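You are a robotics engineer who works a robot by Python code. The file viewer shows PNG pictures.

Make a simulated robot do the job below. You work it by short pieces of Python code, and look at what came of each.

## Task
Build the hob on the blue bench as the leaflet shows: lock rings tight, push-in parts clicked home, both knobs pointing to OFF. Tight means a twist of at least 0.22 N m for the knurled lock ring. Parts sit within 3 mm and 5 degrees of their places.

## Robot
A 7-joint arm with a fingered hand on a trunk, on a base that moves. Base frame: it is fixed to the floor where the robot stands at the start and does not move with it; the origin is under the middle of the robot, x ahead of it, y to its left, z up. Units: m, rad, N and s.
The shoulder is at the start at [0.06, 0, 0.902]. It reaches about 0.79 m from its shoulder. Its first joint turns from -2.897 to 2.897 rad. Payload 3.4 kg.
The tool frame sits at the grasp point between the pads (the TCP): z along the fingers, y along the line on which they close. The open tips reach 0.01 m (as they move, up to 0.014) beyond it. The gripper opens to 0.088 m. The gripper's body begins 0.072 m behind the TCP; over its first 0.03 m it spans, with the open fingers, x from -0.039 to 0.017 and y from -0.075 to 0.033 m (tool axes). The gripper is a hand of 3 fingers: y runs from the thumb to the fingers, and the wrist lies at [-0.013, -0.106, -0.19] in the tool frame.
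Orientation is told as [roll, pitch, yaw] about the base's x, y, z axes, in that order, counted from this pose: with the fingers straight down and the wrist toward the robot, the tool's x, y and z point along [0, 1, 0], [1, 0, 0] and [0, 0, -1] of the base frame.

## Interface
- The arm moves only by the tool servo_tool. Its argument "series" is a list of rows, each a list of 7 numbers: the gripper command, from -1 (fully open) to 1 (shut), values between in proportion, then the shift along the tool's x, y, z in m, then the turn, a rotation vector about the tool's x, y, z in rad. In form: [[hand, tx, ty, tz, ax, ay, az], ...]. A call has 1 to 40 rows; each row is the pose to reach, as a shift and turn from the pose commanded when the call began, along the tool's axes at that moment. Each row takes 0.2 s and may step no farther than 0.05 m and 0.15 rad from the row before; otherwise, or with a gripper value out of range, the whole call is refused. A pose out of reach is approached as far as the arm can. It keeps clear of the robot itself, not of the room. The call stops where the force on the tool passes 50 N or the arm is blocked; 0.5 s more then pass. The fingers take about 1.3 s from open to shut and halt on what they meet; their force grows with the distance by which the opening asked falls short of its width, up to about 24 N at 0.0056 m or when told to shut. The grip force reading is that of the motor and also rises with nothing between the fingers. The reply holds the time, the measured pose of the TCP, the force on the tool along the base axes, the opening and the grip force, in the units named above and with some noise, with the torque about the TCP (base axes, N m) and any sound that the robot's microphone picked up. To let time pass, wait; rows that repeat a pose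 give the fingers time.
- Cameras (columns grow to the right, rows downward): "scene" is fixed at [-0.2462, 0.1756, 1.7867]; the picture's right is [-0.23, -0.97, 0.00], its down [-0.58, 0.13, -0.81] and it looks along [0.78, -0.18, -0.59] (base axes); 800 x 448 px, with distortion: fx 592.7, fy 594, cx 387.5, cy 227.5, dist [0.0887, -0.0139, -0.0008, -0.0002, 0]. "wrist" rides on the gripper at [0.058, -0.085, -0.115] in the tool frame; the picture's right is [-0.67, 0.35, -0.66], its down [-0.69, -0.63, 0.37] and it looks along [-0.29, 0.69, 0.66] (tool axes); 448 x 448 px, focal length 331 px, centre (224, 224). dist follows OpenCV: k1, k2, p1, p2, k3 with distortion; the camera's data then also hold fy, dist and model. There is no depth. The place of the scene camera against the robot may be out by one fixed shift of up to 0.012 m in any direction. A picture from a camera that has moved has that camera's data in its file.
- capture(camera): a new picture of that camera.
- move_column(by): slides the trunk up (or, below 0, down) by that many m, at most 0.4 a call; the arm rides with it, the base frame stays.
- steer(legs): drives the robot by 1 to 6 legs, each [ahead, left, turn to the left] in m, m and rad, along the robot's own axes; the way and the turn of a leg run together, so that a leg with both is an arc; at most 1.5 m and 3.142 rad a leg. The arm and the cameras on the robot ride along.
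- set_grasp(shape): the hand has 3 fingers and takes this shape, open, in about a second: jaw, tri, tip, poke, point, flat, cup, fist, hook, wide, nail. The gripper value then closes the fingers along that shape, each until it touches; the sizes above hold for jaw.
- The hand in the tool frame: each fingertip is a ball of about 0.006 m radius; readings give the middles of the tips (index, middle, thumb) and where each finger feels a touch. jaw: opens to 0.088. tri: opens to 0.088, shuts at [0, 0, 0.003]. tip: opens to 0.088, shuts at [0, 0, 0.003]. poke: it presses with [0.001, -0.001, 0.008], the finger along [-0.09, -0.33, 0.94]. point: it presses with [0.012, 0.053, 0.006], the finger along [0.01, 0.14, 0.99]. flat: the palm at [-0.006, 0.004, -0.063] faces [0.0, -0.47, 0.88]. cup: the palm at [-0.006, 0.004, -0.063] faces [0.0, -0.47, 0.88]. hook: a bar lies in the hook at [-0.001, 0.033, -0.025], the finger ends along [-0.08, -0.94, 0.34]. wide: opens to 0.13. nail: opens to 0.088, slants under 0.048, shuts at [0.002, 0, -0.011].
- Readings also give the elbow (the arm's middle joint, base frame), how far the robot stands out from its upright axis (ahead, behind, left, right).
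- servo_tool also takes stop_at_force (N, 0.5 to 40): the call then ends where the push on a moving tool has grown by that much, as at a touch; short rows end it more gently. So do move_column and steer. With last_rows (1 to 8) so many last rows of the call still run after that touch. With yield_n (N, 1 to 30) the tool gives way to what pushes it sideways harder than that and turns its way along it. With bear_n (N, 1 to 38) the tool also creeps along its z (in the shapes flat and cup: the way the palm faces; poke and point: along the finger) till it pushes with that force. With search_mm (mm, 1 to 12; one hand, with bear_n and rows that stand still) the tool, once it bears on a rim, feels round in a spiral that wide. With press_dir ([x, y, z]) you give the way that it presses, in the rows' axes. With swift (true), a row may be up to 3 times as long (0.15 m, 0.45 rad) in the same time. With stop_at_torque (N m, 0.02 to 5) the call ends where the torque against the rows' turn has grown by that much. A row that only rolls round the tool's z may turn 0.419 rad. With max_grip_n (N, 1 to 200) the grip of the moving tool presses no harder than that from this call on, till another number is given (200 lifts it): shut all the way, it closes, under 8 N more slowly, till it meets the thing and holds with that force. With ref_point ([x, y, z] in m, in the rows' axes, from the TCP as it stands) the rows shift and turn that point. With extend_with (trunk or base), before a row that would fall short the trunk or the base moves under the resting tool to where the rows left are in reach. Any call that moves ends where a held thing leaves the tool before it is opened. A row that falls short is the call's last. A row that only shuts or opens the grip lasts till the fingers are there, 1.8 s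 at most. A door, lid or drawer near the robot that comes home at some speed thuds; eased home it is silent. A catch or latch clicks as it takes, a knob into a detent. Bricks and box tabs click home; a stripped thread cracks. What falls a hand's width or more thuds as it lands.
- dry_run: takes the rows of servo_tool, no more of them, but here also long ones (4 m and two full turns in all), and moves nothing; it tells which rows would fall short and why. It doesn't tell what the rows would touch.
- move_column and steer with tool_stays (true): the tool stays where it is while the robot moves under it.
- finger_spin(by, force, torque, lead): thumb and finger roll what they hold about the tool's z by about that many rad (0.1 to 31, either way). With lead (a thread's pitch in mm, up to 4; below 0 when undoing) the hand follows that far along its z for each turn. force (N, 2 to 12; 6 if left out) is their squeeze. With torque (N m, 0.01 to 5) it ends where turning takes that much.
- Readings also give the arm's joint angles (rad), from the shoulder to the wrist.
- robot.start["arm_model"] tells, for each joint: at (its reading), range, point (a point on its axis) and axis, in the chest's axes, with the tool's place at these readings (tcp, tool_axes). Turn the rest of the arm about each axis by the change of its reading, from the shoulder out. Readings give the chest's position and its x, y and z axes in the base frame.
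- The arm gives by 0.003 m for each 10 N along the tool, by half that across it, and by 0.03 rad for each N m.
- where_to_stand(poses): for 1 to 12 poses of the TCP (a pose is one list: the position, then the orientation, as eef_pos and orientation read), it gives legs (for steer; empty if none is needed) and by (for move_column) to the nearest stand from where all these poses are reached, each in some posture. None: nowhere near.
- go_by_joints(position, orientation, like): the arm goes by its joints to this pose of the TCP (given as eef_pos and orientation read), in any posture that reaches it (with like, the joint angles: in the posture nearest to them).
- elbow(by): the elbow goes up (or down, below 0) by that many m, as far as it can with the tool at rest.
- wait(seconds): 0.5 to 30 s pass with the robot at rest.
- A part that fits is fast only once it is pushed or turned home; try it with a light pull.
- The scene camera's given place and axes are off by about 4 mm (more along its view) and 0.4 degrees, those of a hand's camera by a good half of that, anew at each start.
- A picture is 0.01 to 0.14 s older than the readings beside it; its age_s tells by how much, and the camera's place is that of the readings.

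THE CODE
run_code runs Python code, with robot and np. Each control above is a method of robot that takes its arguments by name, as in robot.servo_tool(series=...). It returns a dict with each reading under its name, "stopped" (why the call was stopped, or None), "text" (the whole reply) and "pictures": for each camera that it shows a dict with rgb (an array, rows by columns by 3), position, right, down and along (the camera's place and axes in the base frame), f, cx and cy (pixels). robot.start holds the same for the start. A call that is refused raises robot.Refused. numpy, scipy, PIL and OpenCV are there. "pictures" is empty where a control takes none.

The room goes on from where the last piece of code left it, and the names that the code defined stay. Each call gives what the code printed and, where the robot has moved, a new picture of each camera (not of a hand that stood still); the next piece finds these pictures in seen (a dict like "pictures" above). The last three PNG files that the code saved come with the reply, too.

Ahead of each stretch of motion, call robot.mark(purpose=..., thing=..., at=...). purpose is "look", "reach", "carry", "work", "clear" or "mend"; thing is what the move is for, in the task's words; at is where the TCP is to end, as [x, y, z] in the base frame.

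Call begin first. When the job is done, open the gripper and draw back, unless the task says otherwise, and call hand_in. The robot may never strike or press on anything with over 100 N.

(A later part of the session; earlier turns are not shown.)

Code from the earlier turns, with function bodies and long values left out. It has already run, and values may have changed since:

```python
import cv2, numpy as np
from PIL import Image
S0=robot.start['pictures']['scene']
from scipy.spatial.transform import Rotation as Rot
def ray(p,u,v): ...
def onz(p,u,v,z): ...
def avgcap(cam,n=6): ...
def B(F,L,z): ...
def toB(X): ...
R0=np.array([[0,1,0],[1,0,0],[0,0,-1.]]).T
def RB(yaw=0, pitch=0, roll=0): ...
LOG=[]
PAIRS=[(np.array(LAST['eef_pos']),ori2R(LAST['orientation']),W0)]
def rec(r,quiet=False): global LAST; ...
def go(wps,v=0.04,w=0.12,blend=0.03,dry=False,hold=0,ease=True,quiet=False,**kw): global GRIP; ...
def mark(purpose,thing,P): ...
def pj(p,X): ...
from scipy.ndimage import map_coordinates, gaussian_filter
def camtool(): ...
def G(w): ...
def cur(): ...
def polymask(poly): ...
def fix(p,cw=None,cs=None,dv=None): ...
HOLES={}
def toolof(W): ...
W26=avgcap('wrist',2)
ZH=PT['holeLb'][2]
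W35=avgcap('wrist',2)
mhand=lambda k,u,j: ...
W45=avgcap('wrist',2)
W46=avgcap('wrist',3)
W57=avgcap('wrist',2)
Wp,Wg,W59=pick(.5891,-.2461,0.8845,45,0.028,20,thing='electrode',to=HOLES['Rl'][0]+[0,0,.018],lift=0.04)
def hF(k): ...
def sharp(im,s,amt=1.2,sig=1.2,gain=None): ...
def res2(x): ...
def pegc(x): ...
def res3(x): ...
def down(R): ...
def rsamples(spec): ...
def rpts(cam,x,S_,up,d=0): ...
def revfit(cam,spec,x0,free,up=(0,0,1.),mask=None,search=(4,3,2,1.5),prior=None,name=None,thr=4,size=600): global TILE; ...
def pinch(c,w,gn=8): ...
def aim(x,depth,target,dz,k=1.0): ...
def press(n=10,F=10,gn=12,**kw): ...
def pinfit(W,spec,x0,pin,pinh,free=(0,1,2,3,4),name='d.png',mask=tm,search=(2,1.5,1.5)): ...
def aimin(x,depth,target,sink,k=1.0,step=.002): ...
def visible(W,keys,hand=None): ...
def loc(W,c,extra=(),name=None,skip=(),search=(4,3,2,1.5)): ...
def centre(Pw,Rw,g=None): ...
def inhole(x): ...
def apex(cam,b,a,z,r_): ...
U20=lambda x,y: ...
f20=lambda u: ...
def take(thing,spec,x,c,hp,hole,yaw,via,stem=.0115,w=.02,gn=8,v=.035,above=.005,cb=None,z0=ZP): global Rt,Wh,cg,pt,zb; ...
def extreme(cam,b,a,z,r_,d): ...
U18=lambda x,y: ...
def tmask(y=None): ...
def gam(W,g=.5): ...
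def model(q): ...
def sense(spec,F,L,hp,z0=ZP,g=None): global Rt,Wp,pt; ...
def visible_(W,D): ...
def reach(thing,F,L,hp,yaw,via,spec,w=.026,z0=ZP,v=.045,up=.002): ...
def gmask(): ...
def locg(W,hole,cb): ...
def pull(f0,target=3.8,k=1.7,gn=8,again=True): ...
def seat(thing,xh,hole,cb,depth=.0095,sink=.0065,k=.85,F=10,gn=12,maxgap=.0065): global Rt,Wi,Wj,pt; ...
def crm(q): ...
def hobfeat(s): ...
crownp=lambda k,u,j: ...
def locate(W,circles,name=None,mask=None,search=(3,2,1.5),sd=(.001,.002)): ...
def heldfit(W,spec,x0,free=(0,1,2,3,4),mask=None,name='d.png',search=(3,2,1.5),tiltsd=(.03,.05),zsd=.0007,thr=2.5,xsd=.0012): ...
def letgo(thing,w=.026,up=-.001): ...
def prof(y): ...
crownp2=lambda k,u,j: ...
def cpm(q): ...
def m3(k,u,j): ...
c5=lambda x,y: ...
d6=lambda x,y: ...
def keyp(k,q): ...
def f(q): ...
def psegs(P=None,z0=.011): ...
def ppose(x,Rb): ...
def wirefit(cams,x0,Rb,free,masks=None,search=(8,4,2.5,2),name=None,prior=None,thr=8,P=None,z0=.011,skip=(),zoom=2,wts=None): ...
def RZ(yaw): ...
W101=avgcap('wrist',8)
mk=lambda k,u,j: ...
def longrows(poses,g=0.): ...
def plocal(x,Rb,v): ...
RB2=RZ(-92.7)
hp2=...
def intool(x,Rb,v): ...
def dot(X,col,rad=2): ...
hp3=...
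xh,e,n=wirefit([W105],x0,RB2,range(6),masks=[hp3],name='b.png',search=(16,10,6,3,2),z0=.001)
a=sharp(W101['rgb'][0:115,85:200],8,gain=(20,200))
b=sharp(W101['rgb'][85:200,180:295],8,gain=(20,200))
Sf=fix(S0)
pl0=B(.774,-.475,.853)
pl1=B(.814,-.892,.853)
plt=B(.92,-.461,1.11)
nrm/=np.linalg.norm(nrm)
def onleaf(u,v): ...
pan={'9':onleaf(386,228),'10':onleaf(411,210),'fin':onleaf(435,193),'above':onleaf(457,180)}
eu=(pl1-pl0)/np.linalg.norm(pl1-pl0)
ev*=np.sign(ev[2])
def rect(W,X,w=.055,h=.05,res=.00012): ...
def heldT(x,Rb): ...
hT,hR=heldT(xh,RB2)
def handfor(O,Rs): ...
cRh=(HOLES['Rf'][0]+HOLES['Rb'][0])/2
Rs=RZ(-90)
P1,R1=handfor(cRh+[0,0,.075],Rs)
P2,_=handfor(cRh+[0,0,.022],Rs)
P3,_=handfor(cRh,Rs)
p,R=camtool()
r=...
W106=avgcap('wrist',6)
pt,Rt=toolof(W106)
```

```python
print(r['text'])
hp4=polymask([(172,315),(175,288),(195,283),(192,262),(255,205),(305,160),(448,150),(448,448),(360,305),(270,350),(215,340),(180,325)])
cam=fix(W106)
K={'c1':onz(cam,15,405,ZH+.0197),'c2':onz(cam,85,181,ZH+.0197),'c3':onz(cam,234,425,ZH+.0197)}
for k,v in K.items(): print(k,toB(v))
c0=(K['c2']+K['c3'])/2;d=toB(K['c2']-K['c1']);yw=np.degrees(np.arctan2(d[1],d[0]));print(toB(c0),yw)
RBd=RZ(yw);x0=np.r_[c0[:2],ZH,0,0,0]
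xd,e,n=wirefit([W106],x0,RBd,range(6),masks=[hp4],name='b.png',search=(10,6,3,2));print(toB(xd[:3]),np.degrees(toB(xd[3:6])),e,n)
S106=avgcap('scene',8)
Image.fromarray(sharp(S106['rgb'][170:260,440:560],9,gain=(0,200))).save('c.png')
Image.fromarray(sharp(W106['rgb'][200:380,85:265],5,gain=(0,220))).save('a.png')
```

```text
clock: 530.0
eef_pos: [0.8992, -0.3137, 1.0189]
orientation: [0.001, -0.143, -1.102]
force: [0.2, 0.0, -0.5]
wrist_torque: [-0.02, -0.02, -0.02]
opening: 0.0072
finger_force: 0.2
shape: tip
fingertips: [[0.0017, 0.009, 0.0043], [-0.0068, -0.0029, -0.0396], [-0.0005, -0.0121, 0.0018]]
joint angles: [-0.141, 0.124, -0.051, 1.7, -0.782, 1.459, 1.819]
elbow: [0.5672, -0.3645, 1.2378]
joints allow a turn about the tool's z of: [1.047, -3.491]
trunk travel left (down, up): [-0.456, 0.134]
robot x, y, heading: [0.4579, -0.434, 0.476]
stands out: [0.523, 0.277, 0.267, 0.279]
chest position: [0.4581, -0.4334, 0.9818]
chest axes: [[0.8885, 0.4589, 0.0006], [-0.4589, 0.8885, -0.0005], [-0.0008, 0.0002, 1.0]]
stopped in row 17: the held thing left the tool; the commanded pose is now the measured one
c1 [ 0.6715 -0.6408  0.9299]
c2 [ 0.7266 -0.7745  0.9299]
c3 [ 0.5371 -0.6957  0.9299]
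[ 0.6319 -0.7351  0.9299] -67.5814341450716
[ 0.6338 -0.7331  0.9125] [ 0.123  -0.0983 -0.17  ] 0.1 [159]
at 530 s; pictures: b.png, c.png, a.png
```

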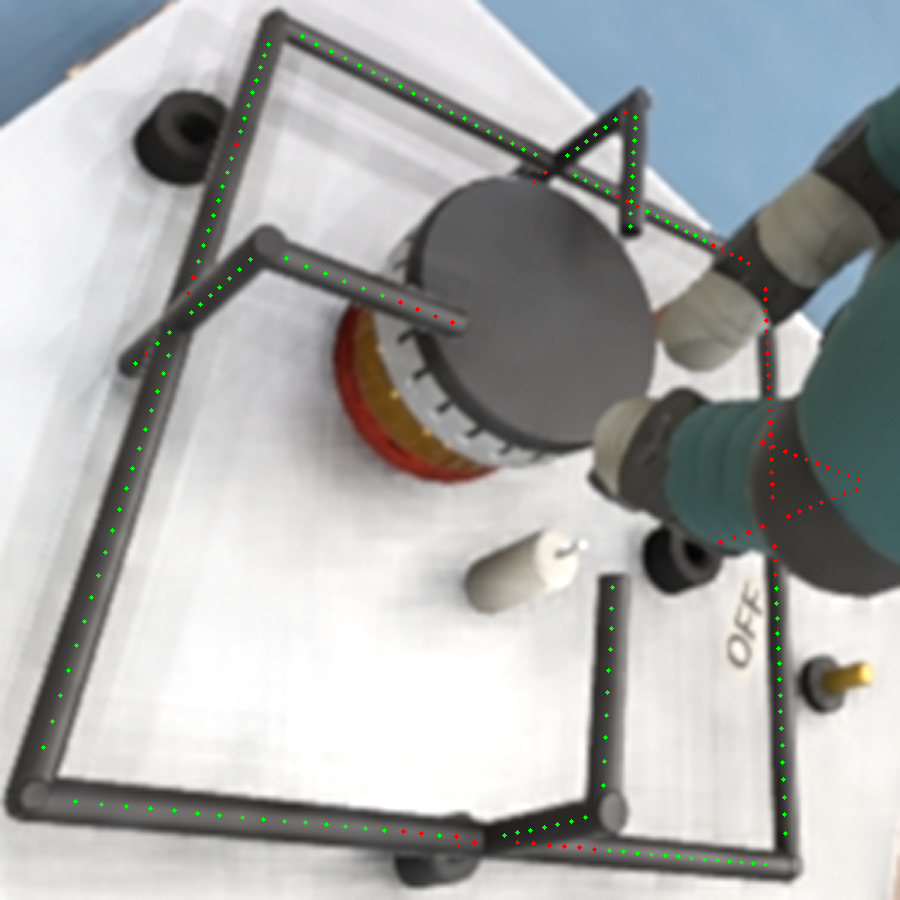

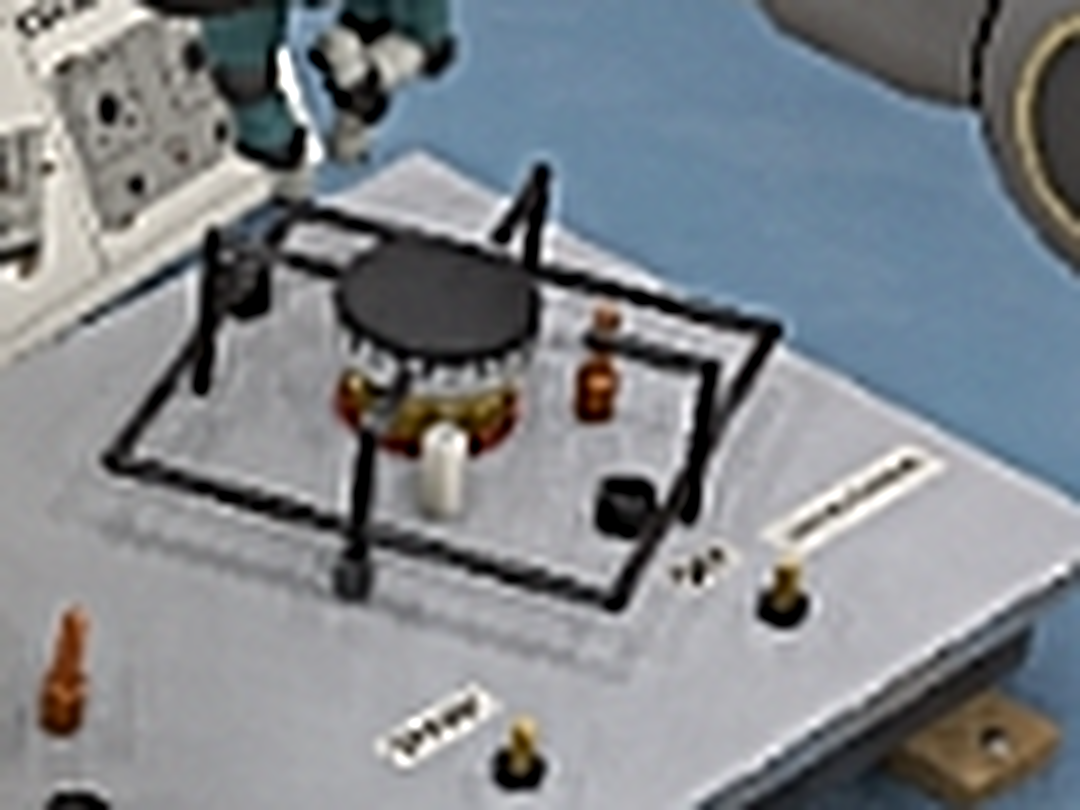

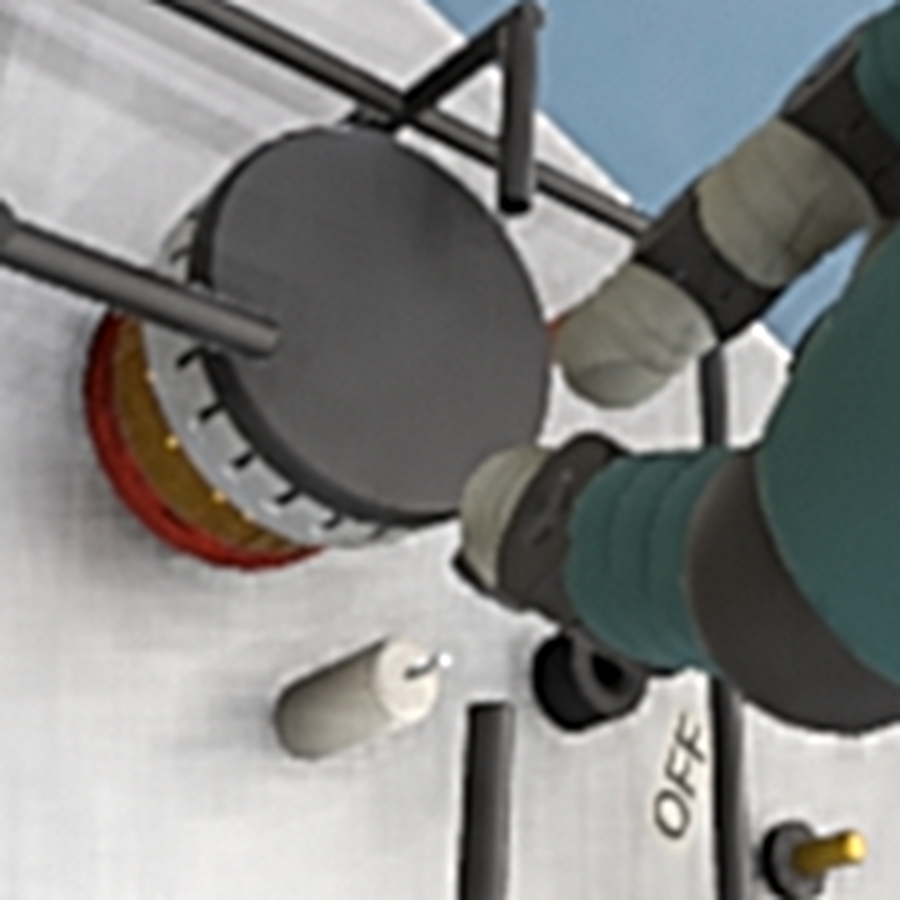

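```python
print(len(LOG),len(PAIRS))
for l in LOG[-95:]:
    f=np.array(l['force']);mf=l.get('mean force');ft=np.array(l['fingertips'])
    print(l['clock'],l['shape'],(toB(l['eef_pos'])*1000).round(1),'f',f.round(1),'mf',None if mf is None else mf[2],'op',round(l['opening']*1000,1),'gf',l['finger_force'],'tipz',(ft[[0,2],2]*1000).round(1),'tipx',(ft[[0,2],0]*1000).round(1),l.get('heard',''))
```

```text
50.2  919.9] f [ 0.5 -0.9 10.9] mf 6.68 op 13.0 gf 9.6 tipz [2.7 1.9] tipx [ 0.9 -0.1] snap
394.8 tip [ 723.4 -748.7  923.8] f [-1.   0.1 -1.2] mf 0.17 op 12.2 gf 8.0 tipz [3.  2.2] tipx [0.2 0.5] 
395.6 tip [ 725.  -748.1  928.8] f [-1.4  1.6  1.4] mf 1.14 op 10.8 gf 7.8 tipz [2.4 1.8] tipx [0.9 2. ] 
397.8 tip [ 724.2 -748.8  919.9] f [0.7 1.  4.8] mf None op 27.2 gf 0.0 tipz [2.9 2.6] tipx [-0.8  0. ] 
399.2 tip [ 723.8 -748.8  919.5] f [-0.2 -0.7  3. ] mf 2.41 op 16.4 gf 9.9 tipz [2.8 2.8] tipx [0.5 0.3] 
400.4 tip [ 722.5 -748.6  921.9] f [-0.5  0.1 -5.4] mf -4.04 op 13.8 gf 10.3 tipz [2.8 2.8] tipx [0.5 1.2] 
401.1 tip [ 722.1 -749.3  922.7] f [-0.1  0.1 -0.5] mf None op 17.0 gf 0.1 tipz [2.5 1.9] tipx [ 1.4 -0.5] 
405.4 tip [ 534.9 -296.3  878.1] f [-1.7 -0.1  1.2] mf None op 31.4 gf 0.1 tipz [2.6 2.2] tipx [ 0.1 -0.4] 
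406.5 tip [ 535.  -296.1  877.7] f [ 0.4 -0.6 -0.6] mf None op 26.9 gf 0.0 tipz [3.6 2. ] tipx [-0.5  0.1] 
408.2 tip [ 535.  -296.1  877.8] f [ 0.1 -0.4  1. ] mf 0.35 op 10.8 gf 8.6 tipz [2.9 1.6] tipx [-0.5 -0.3] 
409.3 tip [ 535.9 -295.8  894.9] f [0.  0.1 0.5] mf None op 10.3 gf 8.9 tipz [2.3 1.6] tipx [-0.4 -0.3] 
412.1 tip [ 724.5 -534.5  937. ] f [-0.8  0.1 -0.2] mf None op 11.2 gf 9.1 tipz [3.1 1.6] tipx [ 0.8 -0.3] 
414.0 tip [ 723.  -534.   925.3] f [ 0.  -0.6 -0.2] mf None op 11.2 gf 9.1 tipz [3.1 1.3] tipx [0.8 0.8] 
415.6 tip [ 723.  -534.2  920.3] f [ 0.5 -2.2  8.9] mf 7.09 op 11.1 gf 12.2 tipz [3. 2.] tipx [2.1 0.6] snap
416.7 tip [ 723.9 -533.3  921.5] f [ 0.2 -2.1 -2.2] mf -2.16 op 11.8 gf 11.4 tipz [3.3 2. ] tipx [0.6 0.6] 
417.6 tip [ 724.2 -533.6  921.9] f [-1.4 -0.5 -3.6] mf -4.35 op 11.8 gf 12.2 tipz [3.3 2. ] tipx [0.8 0.6] 
420.1 tip [ 723.8 -533.9  924.4] f [-0.1  0.2  0.2] mf None op 27.9 gf 0.1 tipz [4.3 1.3] tipx [0.  0.4] 
422.9 tip [ 536.4 -242.8  878.1] f [-1.2  0.1  0.5] mf None op 29.7 gf 0.1 tipz [4.  2.2] tipx [-0.6  1.1] 
423.8 tip [ 536.5 -247.   879.8] f [0.7 0.  0. ] mf None op 27.7 gf 0.1 tipz [4.4 2.5] tipx [-0.1  0. ] 
425.6 tip [ 534.  -245.1  878.7] f [ 0.2  0.1 -0.6] mf -0.02 op 13.4 gf 9.0 tipz [3.1 2.5] tipx [0.2 0.1] 
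426.6 tip [ 534.5 -247.9  895.9] f [ 0.  -0.1  0.1] mf None op 13.3 gf 8.7 tipz [3.1 2.5] tipx [0.2 0.1] 
430.7 tip [ 578.8 -750.2  938.8] f [-0.3 -1.3 -0.3] mf None op 13.3 gf 9.0 tipz [3.1 2.5] tipx [0.2 0.1] 
432.4 tip [ 578.9 -747.9  926.7] f [ 0.5 -0.4  0.8] mf None op 13.3 gf 9.2 tipz [3.1 2.5] tipx [0.2 0.1] 
434.0 tip [ 578.  -750.5  920.2] f [-1.2 -2.6  8.9] mf 7.44 op 11.1 gf 12.1 tipz [4.4 1.9] tipx [2.4 0.7] snap
435.1 tip [ 580.1 -748.3  923. ] f [ 0.1 -0.4 -2.5] mf -1.75 op 10.2 gf 12.0 tipz [2.6 1.9] tipx [0.3 0.7] 
436.0 tip [ 579.6 -748.2  924.1] f [ 2.5 -0.8 -3.7] mf -4.11 op 10.1 gf 12.1 tipz [2.6 1.9] tipx [0.3 0.7] 
436.8 tip [ 578.8 -747.5  925.3] f [-0.1  1.1  0.7] mf None op 13.6 gf 0.1 tipz [3.7 2.8] tipx [ 0.8 -0.3] 
440.8 tip [ 534.4 -195.7  876. ] f [-0.8 -0.2  4.4] mf None op 29.9 gf 0.0 tipz [2.1 3.4] tipx [-0.4 -0.2] 
442.4 tip [ 536.3 -196.9  877.9] f [-0.5  0.7 -0.8] mf None op 24.3 gf 0.1 tipz [3.8 3.3] tipx [ 0.6 -0.1] 
444.2 tip [ 536.3 -195.7  878.3] f [ 0.6 -0.2 -0.5] mf -0.02 op 10.4 gf 3.8 tipz [3.9 4. ] tipx [0.1 0. ] 
445.3 tip [ 535.3 -196.7  896.2] f [ 0.5 -0.1  0.4] mf None op 10.6 gf 3.8 tipz [3.2 4. ] tipx [0.9 0. ] 
448.2 tip [ 577.8 -530.4  940.2] f [-0.1  0.2  0.6] mf None op 11.0 gf 4.0 tipz [3.2 1.8] tipx [0.9 1.1] 
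449.9 tip [ 578.9 -537.5  924. ] f [0.3 0.3 1. ] mf None op 11.0 gf 4.2 tipz [2.2 1.8] tipx [1.1 1.1] 
451.7 tip [ 578.7 -533.4  923.8] f [-0.5  0.5 -0.1] mf None op 25.2 gf 0.1 tipz [3.8 3.5] tipx [1.5 0.1] 
453.3 tip [ 580.1 -532.9  923.7] f [0.5 0.2 0.7] mf 0.12 op 13.3 gf 12.2 tipz [2.8 2.7] tipx [ 1.9 -0.6] 
454.7 tip [ 579.2 -533.8  920.2] f [-1.7 -1.8 10.4] mf 8.01 op 13.4 gf 12.1 tipz [2.6 2.7] tipx [ 1.6 -0.6] snap
455.8 tip [ 578.8 -533.6  922.6] f [ 1.6 -0.7 -5.4] mf -5.53 op 12.7 gf 11.7 tipz [3.4 2.7] tipx [ 0.7 -0.6] 
457.3 tip [ 579.  -533.5  922.7] f [ 0.4  0.5 -0.5] mf None op 26.8 gf 0.2 tipz [3.6 3.3] tipx [ 0.5 -0.6] 
460.7 tip [ 663.5 -219.7  947.4] f [-0.6 -2.1 -0.3] mf None op 79.7 gf 0.0 tipz [3.  1.2] tipx [-0.1  0.2] 
461.6 tri [ 663.7 -219.7  947.4] f [-0.3  0.3  0.1] mf None op 80.4 gf 0.1 tipz [2.9 1.2] tipx [6.8 0.2] 
463.3 tri [ 665.  -217.   879.8] f [-0.7  0.   0.3] mf None op 58.4 gf 0.0 tipz [3.4 3.1] tipx [6.6 0.4] 
465.2 tri [ 664.3 -218.5  878.1] f [-0.7 -0.4  0.3] mf -0.51 op 37.9 gf 8.3 tipz [3.3 1.9] tipx [6.6 1.2] 
466.3 tri [ 664.6 -219.   898.2] f [-0.4 -0.3 -1.3] mf None op 37.9 gf 8.9 tipz [3.3 1.9] tipx [6.6 1.2] 
469.7 tri [ 651.4 -530.9  963. ] f [-0.3  0.1 -0.3] mf None op 37.6 gf 8.4 tipz [3.3 1.7] tipx [ 6.6 -0.2] 
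471.3 tri [ 649.5 -530.   944.3] f [ 0.   1.1 -0.4] mf None op 37.6 gf 9.2 tipz [3.3 1.7] tipx [ 6.6 -0.2] 
472.5 tri [ 651.5 -530.9  943.6] f [-1.5 -1.5  8.1] mf 5.83 op 37.4 gf 10.2 tipz [2.6 1.7] tipx [ 7.5 -0.2] 
473.9 tri [ 650.2 -531.3  943. ] f [0.  0.1 0.5] mf None op 55.0 gf 0.0 tipz [2.5 2.5] tipx [ 6.8 -0.2] 
476.8 tri [ 660.9 -319.9  878. ] f [0.3 0.1 0.5] mf None op 71.7 gf 0.1 tipz [3.4 2.8] tipx [ 7.5 -0.2] 
479.0 tri [ 665.7 -318.   877.2] f [0.5 0.6 0.3] mf 0.14 op 51.1 gf 9.1 tipz [3.4 3.1] tipx [6.9 0. ] 
480.1 tri [ 665.4 -315.6  897.9] f [-0.8  0.1 -0.2] mf None op 50.4 gf 9.0 tipz [3.4 3.1] tipx [6.9 0. ] 
483.1 tri [ 655.1 -749.3  962. ] f [-0.1  0.2 -1.9] mf None op 50.3 gf 8.9 tipz [3.4 3.1] tipx [6.9 0. ] 
484.8 tri [ 650.6 -749.1  946.9] f [ 1.1  1.5 -0.5] mf None op 50.9 gf 9.4 tipz [2.9 2.6] tipx [6.6 1.5] 
485.9 tri [ 650.7 -749.3  943.7] f [1.  3.  5.5] mf 2.48 op 50.5 gf 9.9 tipz [2.4 2.6] tipx [7.5 1.5] 
487.2 tri [ 650.2 -749.   943.4] f [-0.1 -0.2 -0.3] mf None op 69.9 gf 0.1 tipz [2.8 3.1] tipx [6.3 0. ] 
491.4 tri [ 731.5 -243.3  878.9] f [ 1.  -0.3  0.4] mf None op 59.6 gf 0.0 tipz [3.2 2.4] tipx [ 7.1 -0.6] 
493.0 tri [ 728.9 -244.   878.3] f [0.7 1.2 0.2] mf 0.3 op 40.1 gf 9.0 tipz [2.7 1.9] tipx [ 7.2 -0.1] 
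494.1 tri [ 728.  -243.1  900.1] f [-0.3  0.4 -0.9] mf None op 39.9 gf 8.9 tipz [3.3 1.9] tipx [ 6.7 -0.1] 
497.4 tri [ 649.5 -531.8  962.2] f [ 0.5 -0.4 -1.2] mf None op 39.8 gf 9.2 tipz [3.3 1.9] tipx [ 6.7 -0.1] 
499.0 tri [ 650.7 -531.4  952.1] f [-0.3 -0.4  0.1] mf None op 39.7 gf 8.7 tipz [3.3 1.9] tipx [ 6.7 -0.1] 
500.0 tri [ 652.3 -529.9  949.3] f [-1.  -1.   5.5] mf 3.15 op 39.6 gf 8.6 tipz [3.3 1.9] tipx [ 6.7 -0.1] 
501.3 tri [ 649.7 -531.6  949.2] f [ 1.   0.1 -0.2] mf None op 55.9 gf 0.0 tipz [3.5 2.1] tipx [7.1 0. ] 
504.1 tri [ 747.6 -320.4  882.3] f [-1.1 -0.3 -0.3] mf None op 71.7 gf 0.0 tipz [4.  1.7] tipx [ 8.5 -0.3] 
506.0 tri [ 744.1 -316.1  876. ] f [-0.3 -0.3  0.5] mf None op 68.8 gf 0.1 tipz [3.9 3.2] tipx [6.1 0.2] 
507.6 tri [ 743.5 -318.4  877.1] f [-0.3  0.2 -0.2] mf 0.19 op 54.6 gf 9.2 tipz [4.3 3. ] tipx [ 7.2 -0.6] 
508.7 tri [ 743.8 -320.5  897.7] f [ 0.7 -0.5 -1.1] mf None op 54.1 gf 9.0 tipz [4.3 3. ] tipx [ 7.2 -0.6] 
512.3 tri [ 649.5 -748.   967.7] f [ 0.3  0.4 -1. ] mf None op 56.3 gf 8.6 tipz [4.3 3. ] tipx [ 7.2 -1. ] 
514.0 tri [ 651.9 -747.1  951.4] f [ 0.  -0.3 -0.9] mf None op 54.5 gf 8.5 tipz [4.3 3.9] tipx [7.2 0. ] 
515.1 tri [ 650.9 -747.   950.7] f [-0.2  0.1  3.5] mf 1.69 op 54.7 gf 9.3 tipz [4.3 3.9] tipx [7.2 0. ] 
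516.3 tri [ 649.4 -746.7  948.5] f [-0.1 -0.5  0.2] mf None op 70.5 gf 0.1 tipz [3.7 2.7] tipx [8.  0.1] 
520.0 tri [ 678.5 -939.3  973. ] f [0.  0.2 0.7] mf None op 87.4 gf 0.0 tipz [1.4 0.8] tipx [7.6 0.6] 
520.9 tip [ 678.5 -939.2  973.2] f [-0.4  0.3 -0.1] mf None op 85.7 gf 0.2 tipz [2.4 0.8] tipx [2.3 0.6] 
522.6 tip [ 679.7 -940.9  903.1] f [-0.9  0.2  0. ] mf None op 55.1 gf 0.1 tipz [4.4 3.3] tipx [0.5 0.3] 
524.5 tip [ 679.8 -940.9  901.5] f [ 0.8 -0.5 -0.7] mf -0.01 op 32.8 gf 12.1 tipz [3.1 1.9] tipx [0.8 0.5] 
526.4 tip [ 678.2 -940.7  932.6] f [ 0.   0.2 -2.2] mf None op 32.4 gf 12.3 tipz [3.  2.1] tipx [0.3 0.1] 
530.0 tip [ 652.1 -694.  1018.9] f [ 0.2  0.  -0.5] mf None op 7.2 gf 0.2 tipz [4.3 1.8] tipx [ 1.7 -0.5]
at 530 s; pictures: none, as the robot has not moved
```

```python
yd=yw+np.degrees(xd[5]);RBd=RZ(yd);Xd=np.r_[xd[:2],ZH+.0015,0,0,0]
PCp=np.array([.0003,-.0008,.003])
mid=plocal(Xd,RBd,[-.0551,0,.0468]);Rg=RB(yd,-8);Pg=mid-Rg@PCp
mark('mend','pan support',Pg)
r=go([(Pg+[0,0,.035],Rg,G(.05)),(Pg+[0,0,.015],Rg),(Pg+[0,0,.0005],Rg)],v=.016,w=.1,blend=.012,hold=1,max_grip_n=6.5)
W107=avgcap('wrist',6);print(r['fingertips'])
pt,Rt=toolof(W107)
xw,e,n=wirefit([W107],Xd,RBd,range(6),masks=[hp2],name='b.png',search=(8,5,3,2));print(toB(xw[:3]),np.degrees(toB(xw[3:6])),e,n)
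print('end',intool(xw,RBd,[-.036,0,.0505]),'post',intool(xw,RBd,[-.0716,0,.044]))
T=np.array([np.array(l['fingertips'])[[0,2]].ravel() for l in LOG if l.get('shape')=='tip' and .008<l['opening']<.06 and abs(l['force'][0])<1.2 and abs(l['force'][1])<1.2 and abs(l['force'][2])<2.5]);T=np.unique(T,axis=0);print(len(T),np.median(T,0)*1000,T.mean(0)*1000,T.std(0)*1000)
```

```text
t 532.1 stop None | FLz [ 0.6136 -0.6831  0.961 ] rpy [ -0.1  -8.1 -67.8] | f [-0.5 -0.2  0.2] tq [0.04, 0.01, 0.03] | open 0.0493 gf 0.2 | q [-0.14 -0.15 -0.04  2.19 -0.91  1.05  1.74]
   > joints allow a turn about the tool's z of: [2.443, -4.538]
[[0.0004, 0.0303, 0.0033], [-0.0068, -0.0029, -0.0396], [0.0005, -0.0317, 0.0031]]
[ 0.6334 -0.733   0.9112] [ 0.0655 -0.0015  0.0061] 0.09 [107]
end [-0.34 18.04  1.94] post [ -0.41 -18.12   3.3 ]
40 [  0.45  13.6    3.2    0.   -15.8    2.5 ] [  0.4575  15.8175   3.3      0.0425 -18.14     2.4525] [0.7379 6.8946 0.5835 0.4387 6.0329 0.7218]
at 532 s; pictures: scene, wrist, b.png
```

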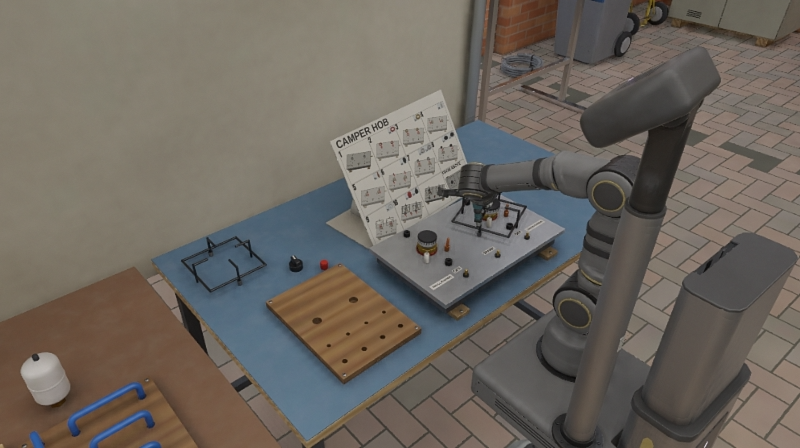

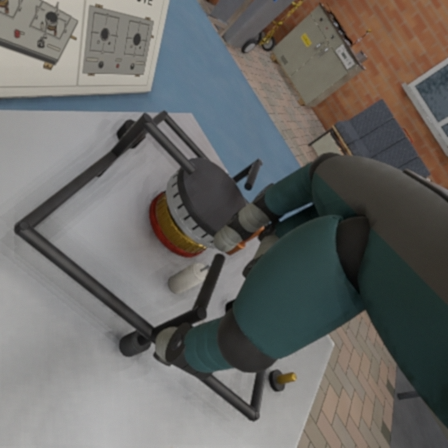

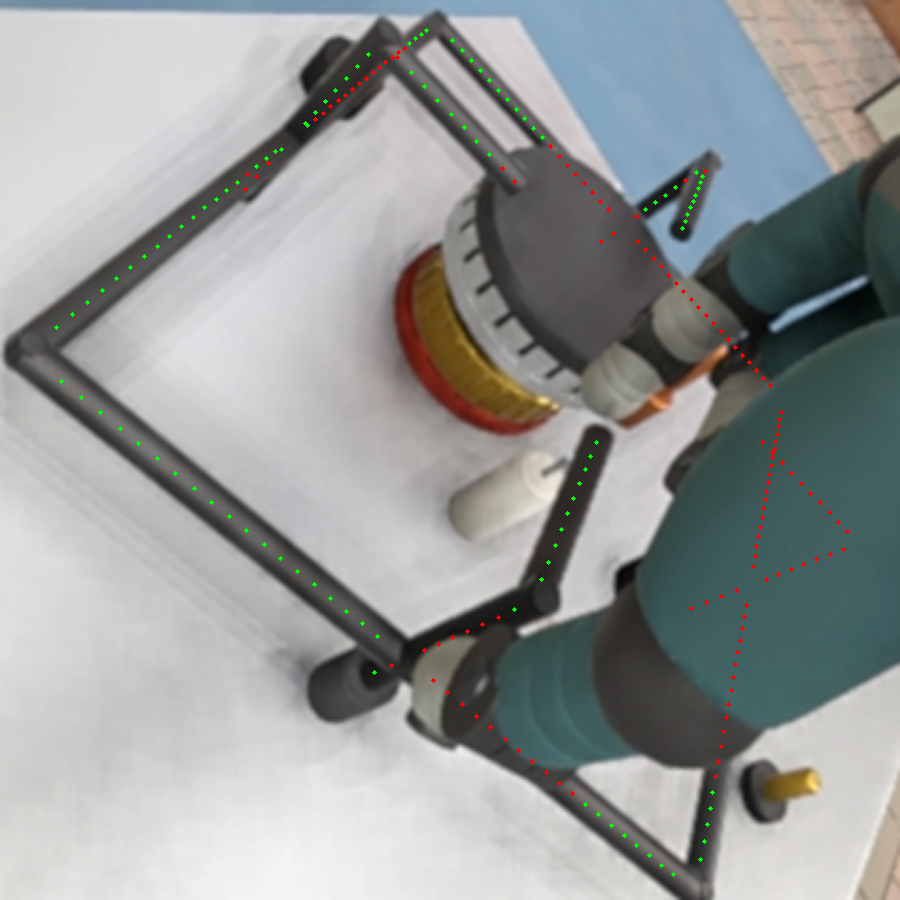

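```python
r=pinch([-.0007,-.0004,-.0003],.044,gn=6.5);print(r['touch'])
def pfit(x0,Rb,mask=hp3,search=(6,3,2),name='b.png'):
    global pt,Rt,Wp
    Wp=avgcap('wrist',6);pt,Rt=toolof(Wp)
    x,e,n=wirefit([Wp],x0,Rb,range(6),masks=[mask],name=name,search=search);print(toB(x[:3]),np.degrees(toB(x[3:6])).round(2),e,n)
    print('end',intool(x,Rb,[-.036,0,.0505]),'post',intool(x,Rb,[-.0716,0,.044]),'far',intool(x,Rb,[.0716,0,.044]),'side',intool(x,Rb,[0,.0716,0]));return x
xg=pfit(xw,RBd);W108=Wp
```

```text
t 533.9 stop None | FLz [ 0.6134 -0.6831  0.9609] rpy [ -0.1  -8.1 -67.8] | f [ 1.6  0.1 -0.1] tq [0.02, 0.02, -0.02] | open 0.0349 gf 6.2 | q [-0.15 -0.15 -0.04  2.19 -0.91  1.05  1.74]
   > mean force: [0.27, -0.07, 0.09]
   > touch: [[0.0, 0.0196, 0.0034], -, [-0.0005, -0.0201, 0.003]]
   > joints allow a turn about the tool's z of: [2.443, -4.538]
[[0.0, 0.0221, 0.0026], [-0.0071, -0.0031, -0.0452], [0.0008, -0.0246, 0.0024]]
[[0.0, 0.0196, 0.0034], None, [-0.0005, -0.0201, 0.003]]
[ 0.6335 -0.7333  0.9114] [0.05 0.03 0.02] 0.11 [110]
end [-0.14 18.54  1.64] post [ -0.26 -17.62   3.04] far [  0.25 124.13  23.31] side [71.66 46.79 56.59]
at 534 s; pictures: scene, wrist, b.png
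```

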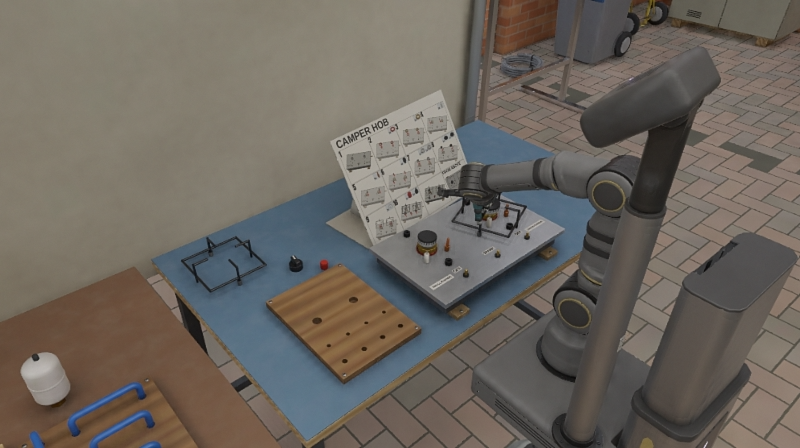

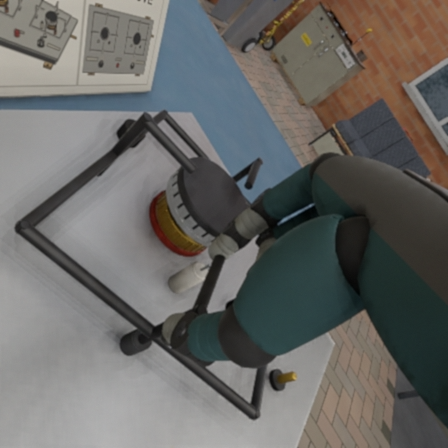

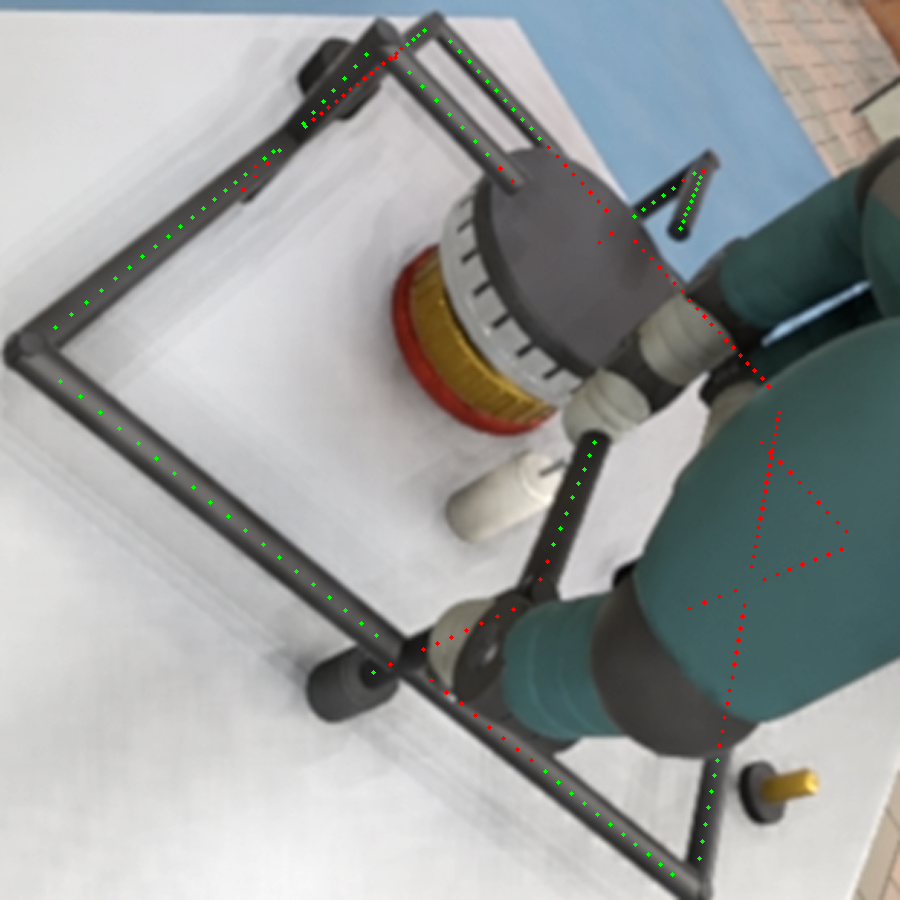

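```python
hT,hR=heldT(xg,RBd)
Rs=RZ(-90)
P2,R2=handfor(cRh+[0,0,.0185],Rs)
R2=R2@Rot.from_rotvec([np.radians(1.5),0,0]).as_matrix()
print(toB(P2),np.degrees(Rot.from_matrix(RZ(-90).T@R2@R0.T).as_euler('xyz')))
p,R=cur()
mark('mend','pan support',P2-[0,0,.0175])
r=go([(p+[0,0,.014],R),(P2,R2)],v=.009,w=.09,blend=.006,hold=1,max_grip_n=6.5)
print(r['fingertips'])
pt,Rt=camtool();x0=np.r_[pt+Rt@hT,0,0,0];RBh=Rt@hR
xh=pfit(x0,RBh,search=(10,6,3,2));W109=Wp
print('yaw/tilt',np.degrees(Rot.from_matrix(RZ(-90).T@ppose(xh,RBh)).as_euler('xyz')))
```

```text
[ 0.6498 -0.6939  0.9782] [-0.0891 -6.6383 -0.1928]
t 536.6 stop stopped in row 9: the held thing left the tool; the commanded pose is now the measured one | FLz [ 0.6486 -0.6937  0.979 ] rpy [  0.2  -6.9 -89.8] | f [-0.5 -0.4  0.7] tq [0.02, -0.01, -0.01] | open 0.016 gf 0.1 | q [-0.12  0.13 -0.04  1.81 -0.78  1.35  1.88]
   > joints allow a turn about the tool's z of: [1.396, -3.84]
   > stopped in row 9: the held thing left the tool; the commanded pose is now the measured one
[[0.0004, 0.0134, 0.0039], [-0.007, -0.0034, -0.0406], [-0.0001, -0.0138, 0.0025]]
[ 0.6502 -0.7379  0.9328] [0.82 0.04 7.19] 0.09 [43]
end [-3.22 10.95 -4.73] post [ -7.81 -24.93  -3.83] far [ 10.58 115.34  18.36] side [72.26 29.23 49.5 ]
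yaw/tilt [0.2704 2.2129 7.6396]
at 537 s; pictures: scene, wrist, b.png
```

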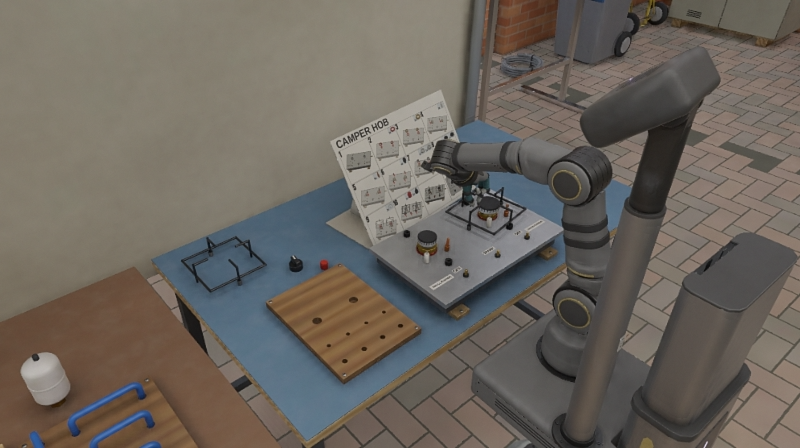

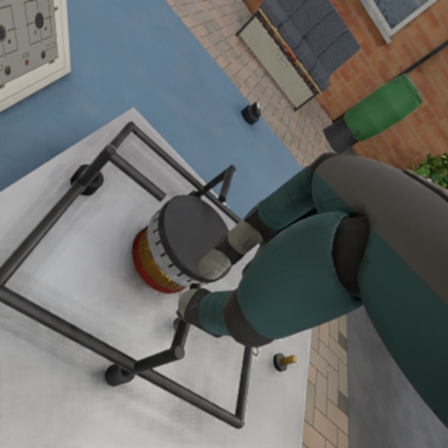

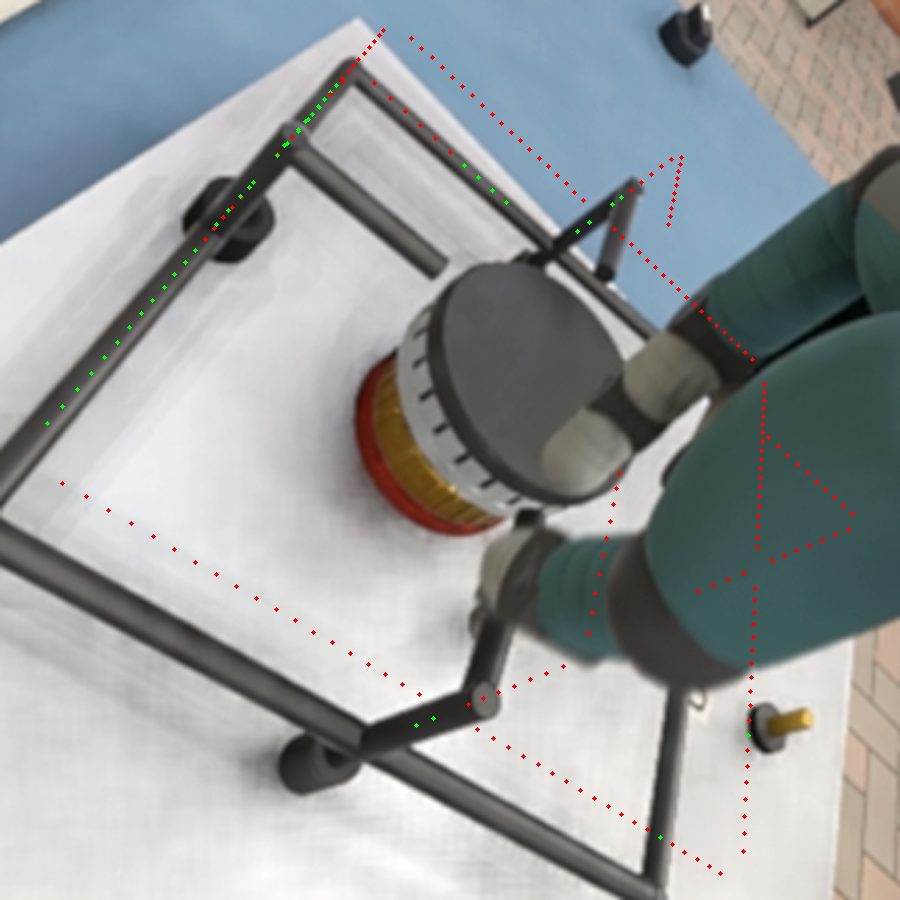

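```python
cam=fix(W109)
K={'c1':onz(cam,132,126,ZH+.0207),'c2':onz(cam,240,424,ZH+.0207),'t':onz(cam,179,353,ZH+.054),'t2':onz(cam,232,168,ZH+.054)}
for k,v in K.items(): print(k,toB(v))
c0=(K['c1']+K['c2'])/2;d=toB(K['t2']-K['t']);yw=np.degrees(np.arctan2(d[1],d[0]));print(toB(c0),yw)
RBd=RZ(yw);x0=np.r_[c0[:2],ZH+.001,0,0,0]
xd,e,n=wirefit([W109],x0,RBd,range(6),masks=[hp4],name='b.png',search=(10,6,3,2));print(toB(xd[:3]),np.degrees(toB(xd[3:6])),e,n)
S109=avgcap('scene',8)
Image.fromarray(sharp(S109['rgb'][170:260,440:560],9,gain=(0,200))).save('c.png')
print(toB(plocal(xd,RBd,[0,.0716,0])),toB(plocal(xd,RBd,[0,-.0716,0])),hF('Rb'),hF('Rf'))
```

```text
c1 [ 0.7295 -0.8007  0.9309]
c2 [ 0.5679 -0.6774  0.9309]
t [ 0.6401 -0.6675  0.9642]
t2 [ 0.6602 -0.8079  0.9642]
[ 0.6487 -0.7391  0.9309] -81.83948434261943
[ 0.6501 -0.7386  0.9111] [ 0.0421 -0.0133 -0.4619] 0.1 [160]
[ 0.7211 -0.7291  0.9111] [ 0.5792 -0.7482  0.911 ] [ 0.7215 -0.7485  0.9102] [ 0.5777 -0.7485  0.9102]
at 537 s; pictures: b.png, c.png
```

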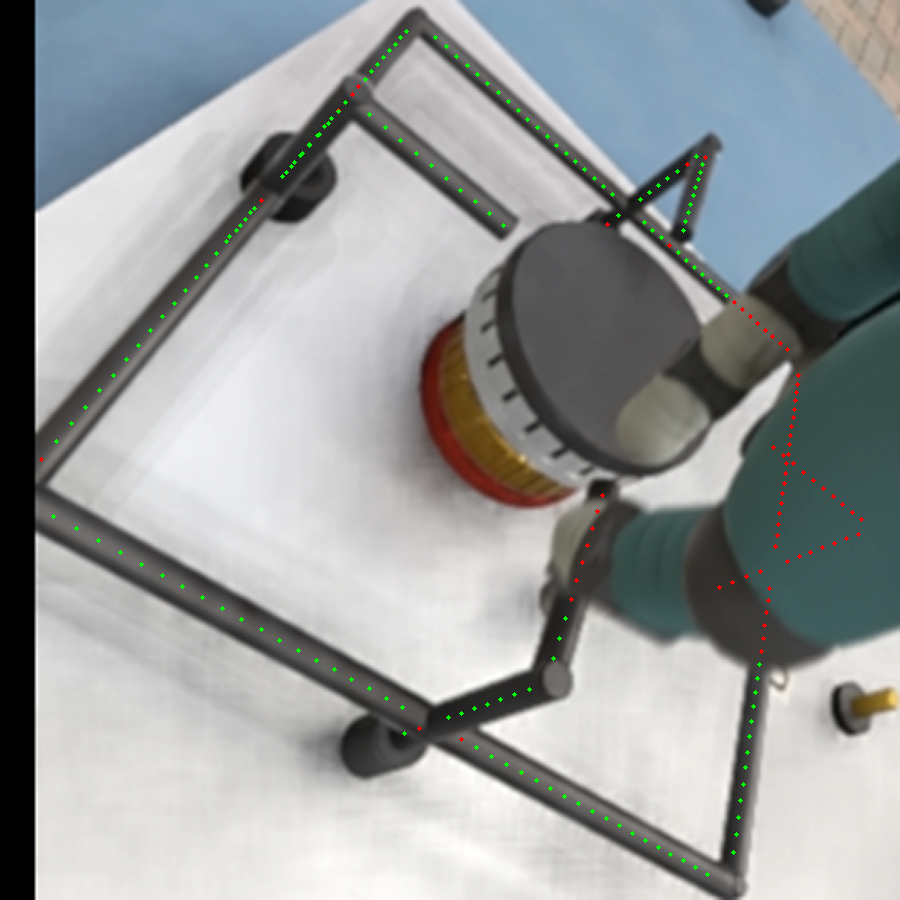

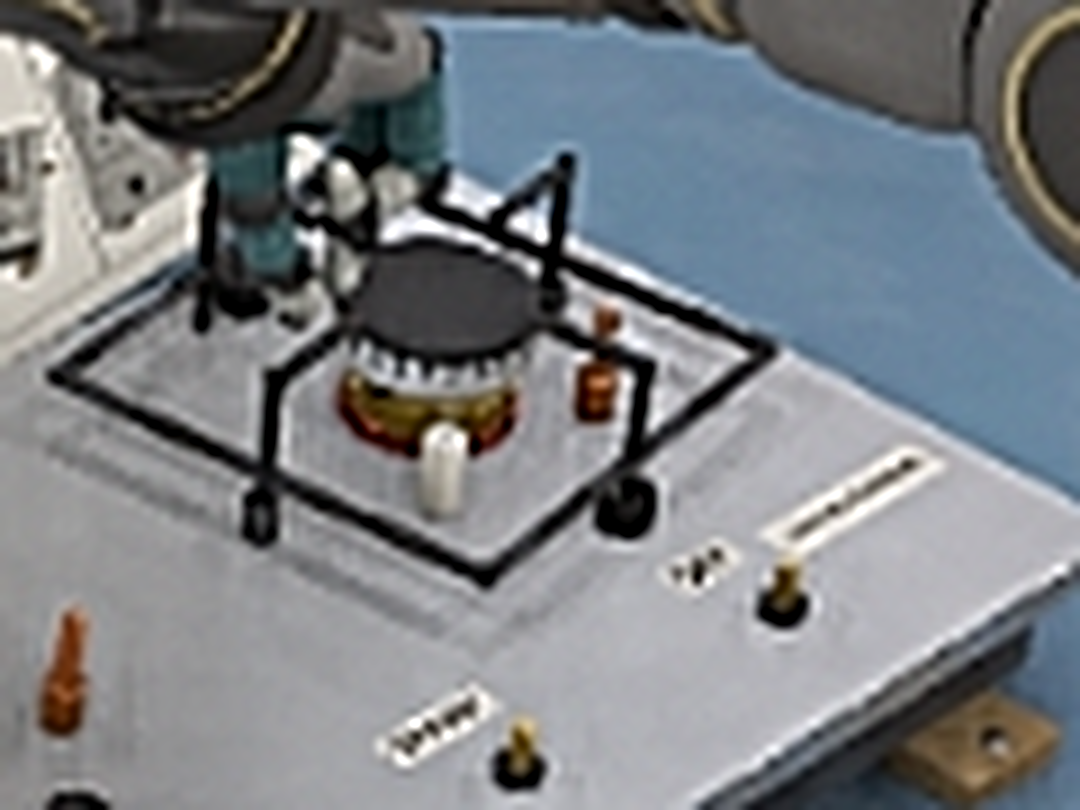

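```python
for sh in ('tri','jaw'):
    T=[(l['opening'],np.array(l['fingertips'])*1000) for l in LOG if l.get('shape')==sh]
    if T:
        T.sort(key=lambda t:t[0]);print(sh,len(T),[round(t[0],3) for t in T[:8]]);print(np.mean([t[1] for t in T[:6]],0).round(1))
yd=yw+np.degrees(xd[5]);RBd=RZ(yd);Xd=np.r_[xd[:2],ZH+.001,0,0,0]
Rg=RB(yd,0,20);print('tool x',toB(Rg[:,0]),'z',toB(Rg[:,2]))
PTw=np.array([-.0003,-.0005,.0026])
mid=plocal(Xd,RBd,[0,.0475,.0505]);Pg=mid-Rg@PTw
print(toB(Pg))
print(robot.dry_run(series=longrows([(Pg+[0,0,.055],Rg),(Pg,Rg),(Pg+[0,0,.018],RB(-90,0,7))],0))['text'])
```

```text
tri 92 [0.0, 0.0, 0.002, 0.003, 0.004, 0.005, 0.006, 0.029]
[[ 6.3  0.5  1.8]
 [-7.   9.1  3.8]
 [ 1.3 -2.4  0.9]]
jaw 13 [0.025, 0.043, 0.06, 0.061, 0.062, 0.062, 0.062, 0.062]
[[  5.   32.3   3.9]
 [ -8.8  32.5   3. ]
 [ -0.3 -32.2   2.6]]
tool x [0.9312 0.1259 0.342 ] z [ 0.3389  0.0458 -0.9397]
[ 0.6966 -0.7329  0.9643]
every row is in reach
fingertips at the last pose, as now bent (base frame): [[0.961, -0.334, 0.98], [0.945, -0.331, 1.021], [0.954, -0.321, 0.981]]
at 537 s; pictures: scene, wrist
```

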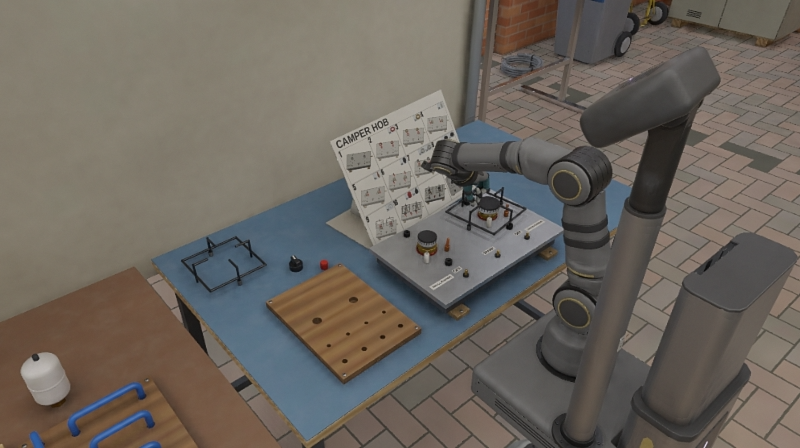

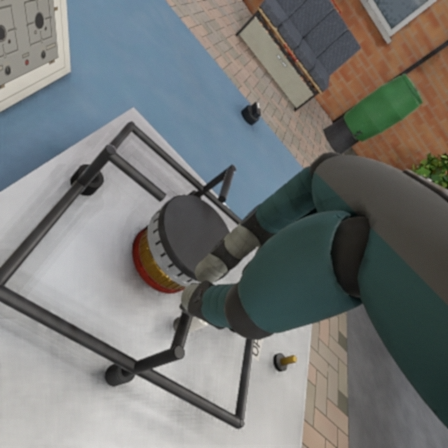

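```python
for l in LOG:
    if l.get('shape')=='tri' and l['opening']<.01: print(l['clock'],l['opening'],l['finger_force'],(np.array(l['fingertips'])*1000).round(1).tolist())
p,R=cur();mark('mend','pan support',Pg)
r=go([(p+[0,0,.025],R,G(.03)),(Pg+[0,0,.052],Rg,G(.07))],v=.025,w=.1,blend=.02,max_grip_n=200)
r=rec(robot.set_grasp(shape='tri'),True);GRIP=-1
r=go([(Pg+[0,0,.022],Rg,G(.034)),(Pg+[0,0,.0005],Rg,G(.024))],v=.01,blend=.005,hold=1)
print(r['fingertips'])
W110=avgcap('wrist',6);pt,Rt=toolof(W110)
Image.fromarray(sharp(W110['rgb'],2)).save('a.png')
```

```text
264.0 0.006 14.4 [[6.4, 5.1, 3.4], [-6.8, 9.0, 3.1], [0.1, -8.6, 2.4]]
265.4 0.0052 14.1 [[6.6, 2.8, 2.3], [-6.8, 9.0, 3.1], [-0.5, -8.0, 1.6]]
269.7 0.0017 13.9 [[6.4, 1.7, 2.2], [-6.8, 11.8, 5.3], [2.9, -0.3, -0.3]]
271.5 0.0037 5.8 [[6.8, -0.5, 0.8], [-6.8, 11.8, 5.3], [0.8, -3.3, 1.9]]
273.4 0.0026 7.4 [[6.7, 0.7, 2.1], [-6.8, 11.8, 5.3], [2.4, -1.9, 1.5]]
275.6 0.0001 8.2 [[5.6, -0.2, 1.2], [-7.3, 11.3, 5.4], [1.3, -4.4, 1.2]]
277.5 0.0001 20.3 [[5.7, -1.3, 2.1], [-7.8, -0.9, -1.3], [0.8, 3.5, -0.5]]
t 539.1 stop None | FLz [ 0.6958 -0.7327  1.0168] rpy [ 20.3   0.2 -82.5] | f [-0.5  0.3 -0.1] tq [0.0, -0.02, -0.03] | open 0.0695 gf 0.0 | q [-0.01  0.   -0.13  1.85 -0.7   0.92  1.76]
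   > joints allow a turn about the tool's z of: [1.92, -0.698]
t 542.2 stop None | FLz [ 0.6968 -0.7337  0.965 ] rpy [ 19.7  -0.2 -82.4] | f [-0.3  0.5 -0.3] tq [-0.03, -0.01, 0.01] | open 0.021 gf 0.1 | q [-0.01  0.06 -0.14  1.96 -0.79  0.8   1.9 ]
   > joints allow a turn about the tool's z of: [2.094, -0.698]
[[0.0066, 0.0145, 0.0028], [-0.0065, 0.0148, 0.0036], [0.0005, -0.0139, 0.0023]]
at 542 s; pictures: scene, wrist, a.png
```

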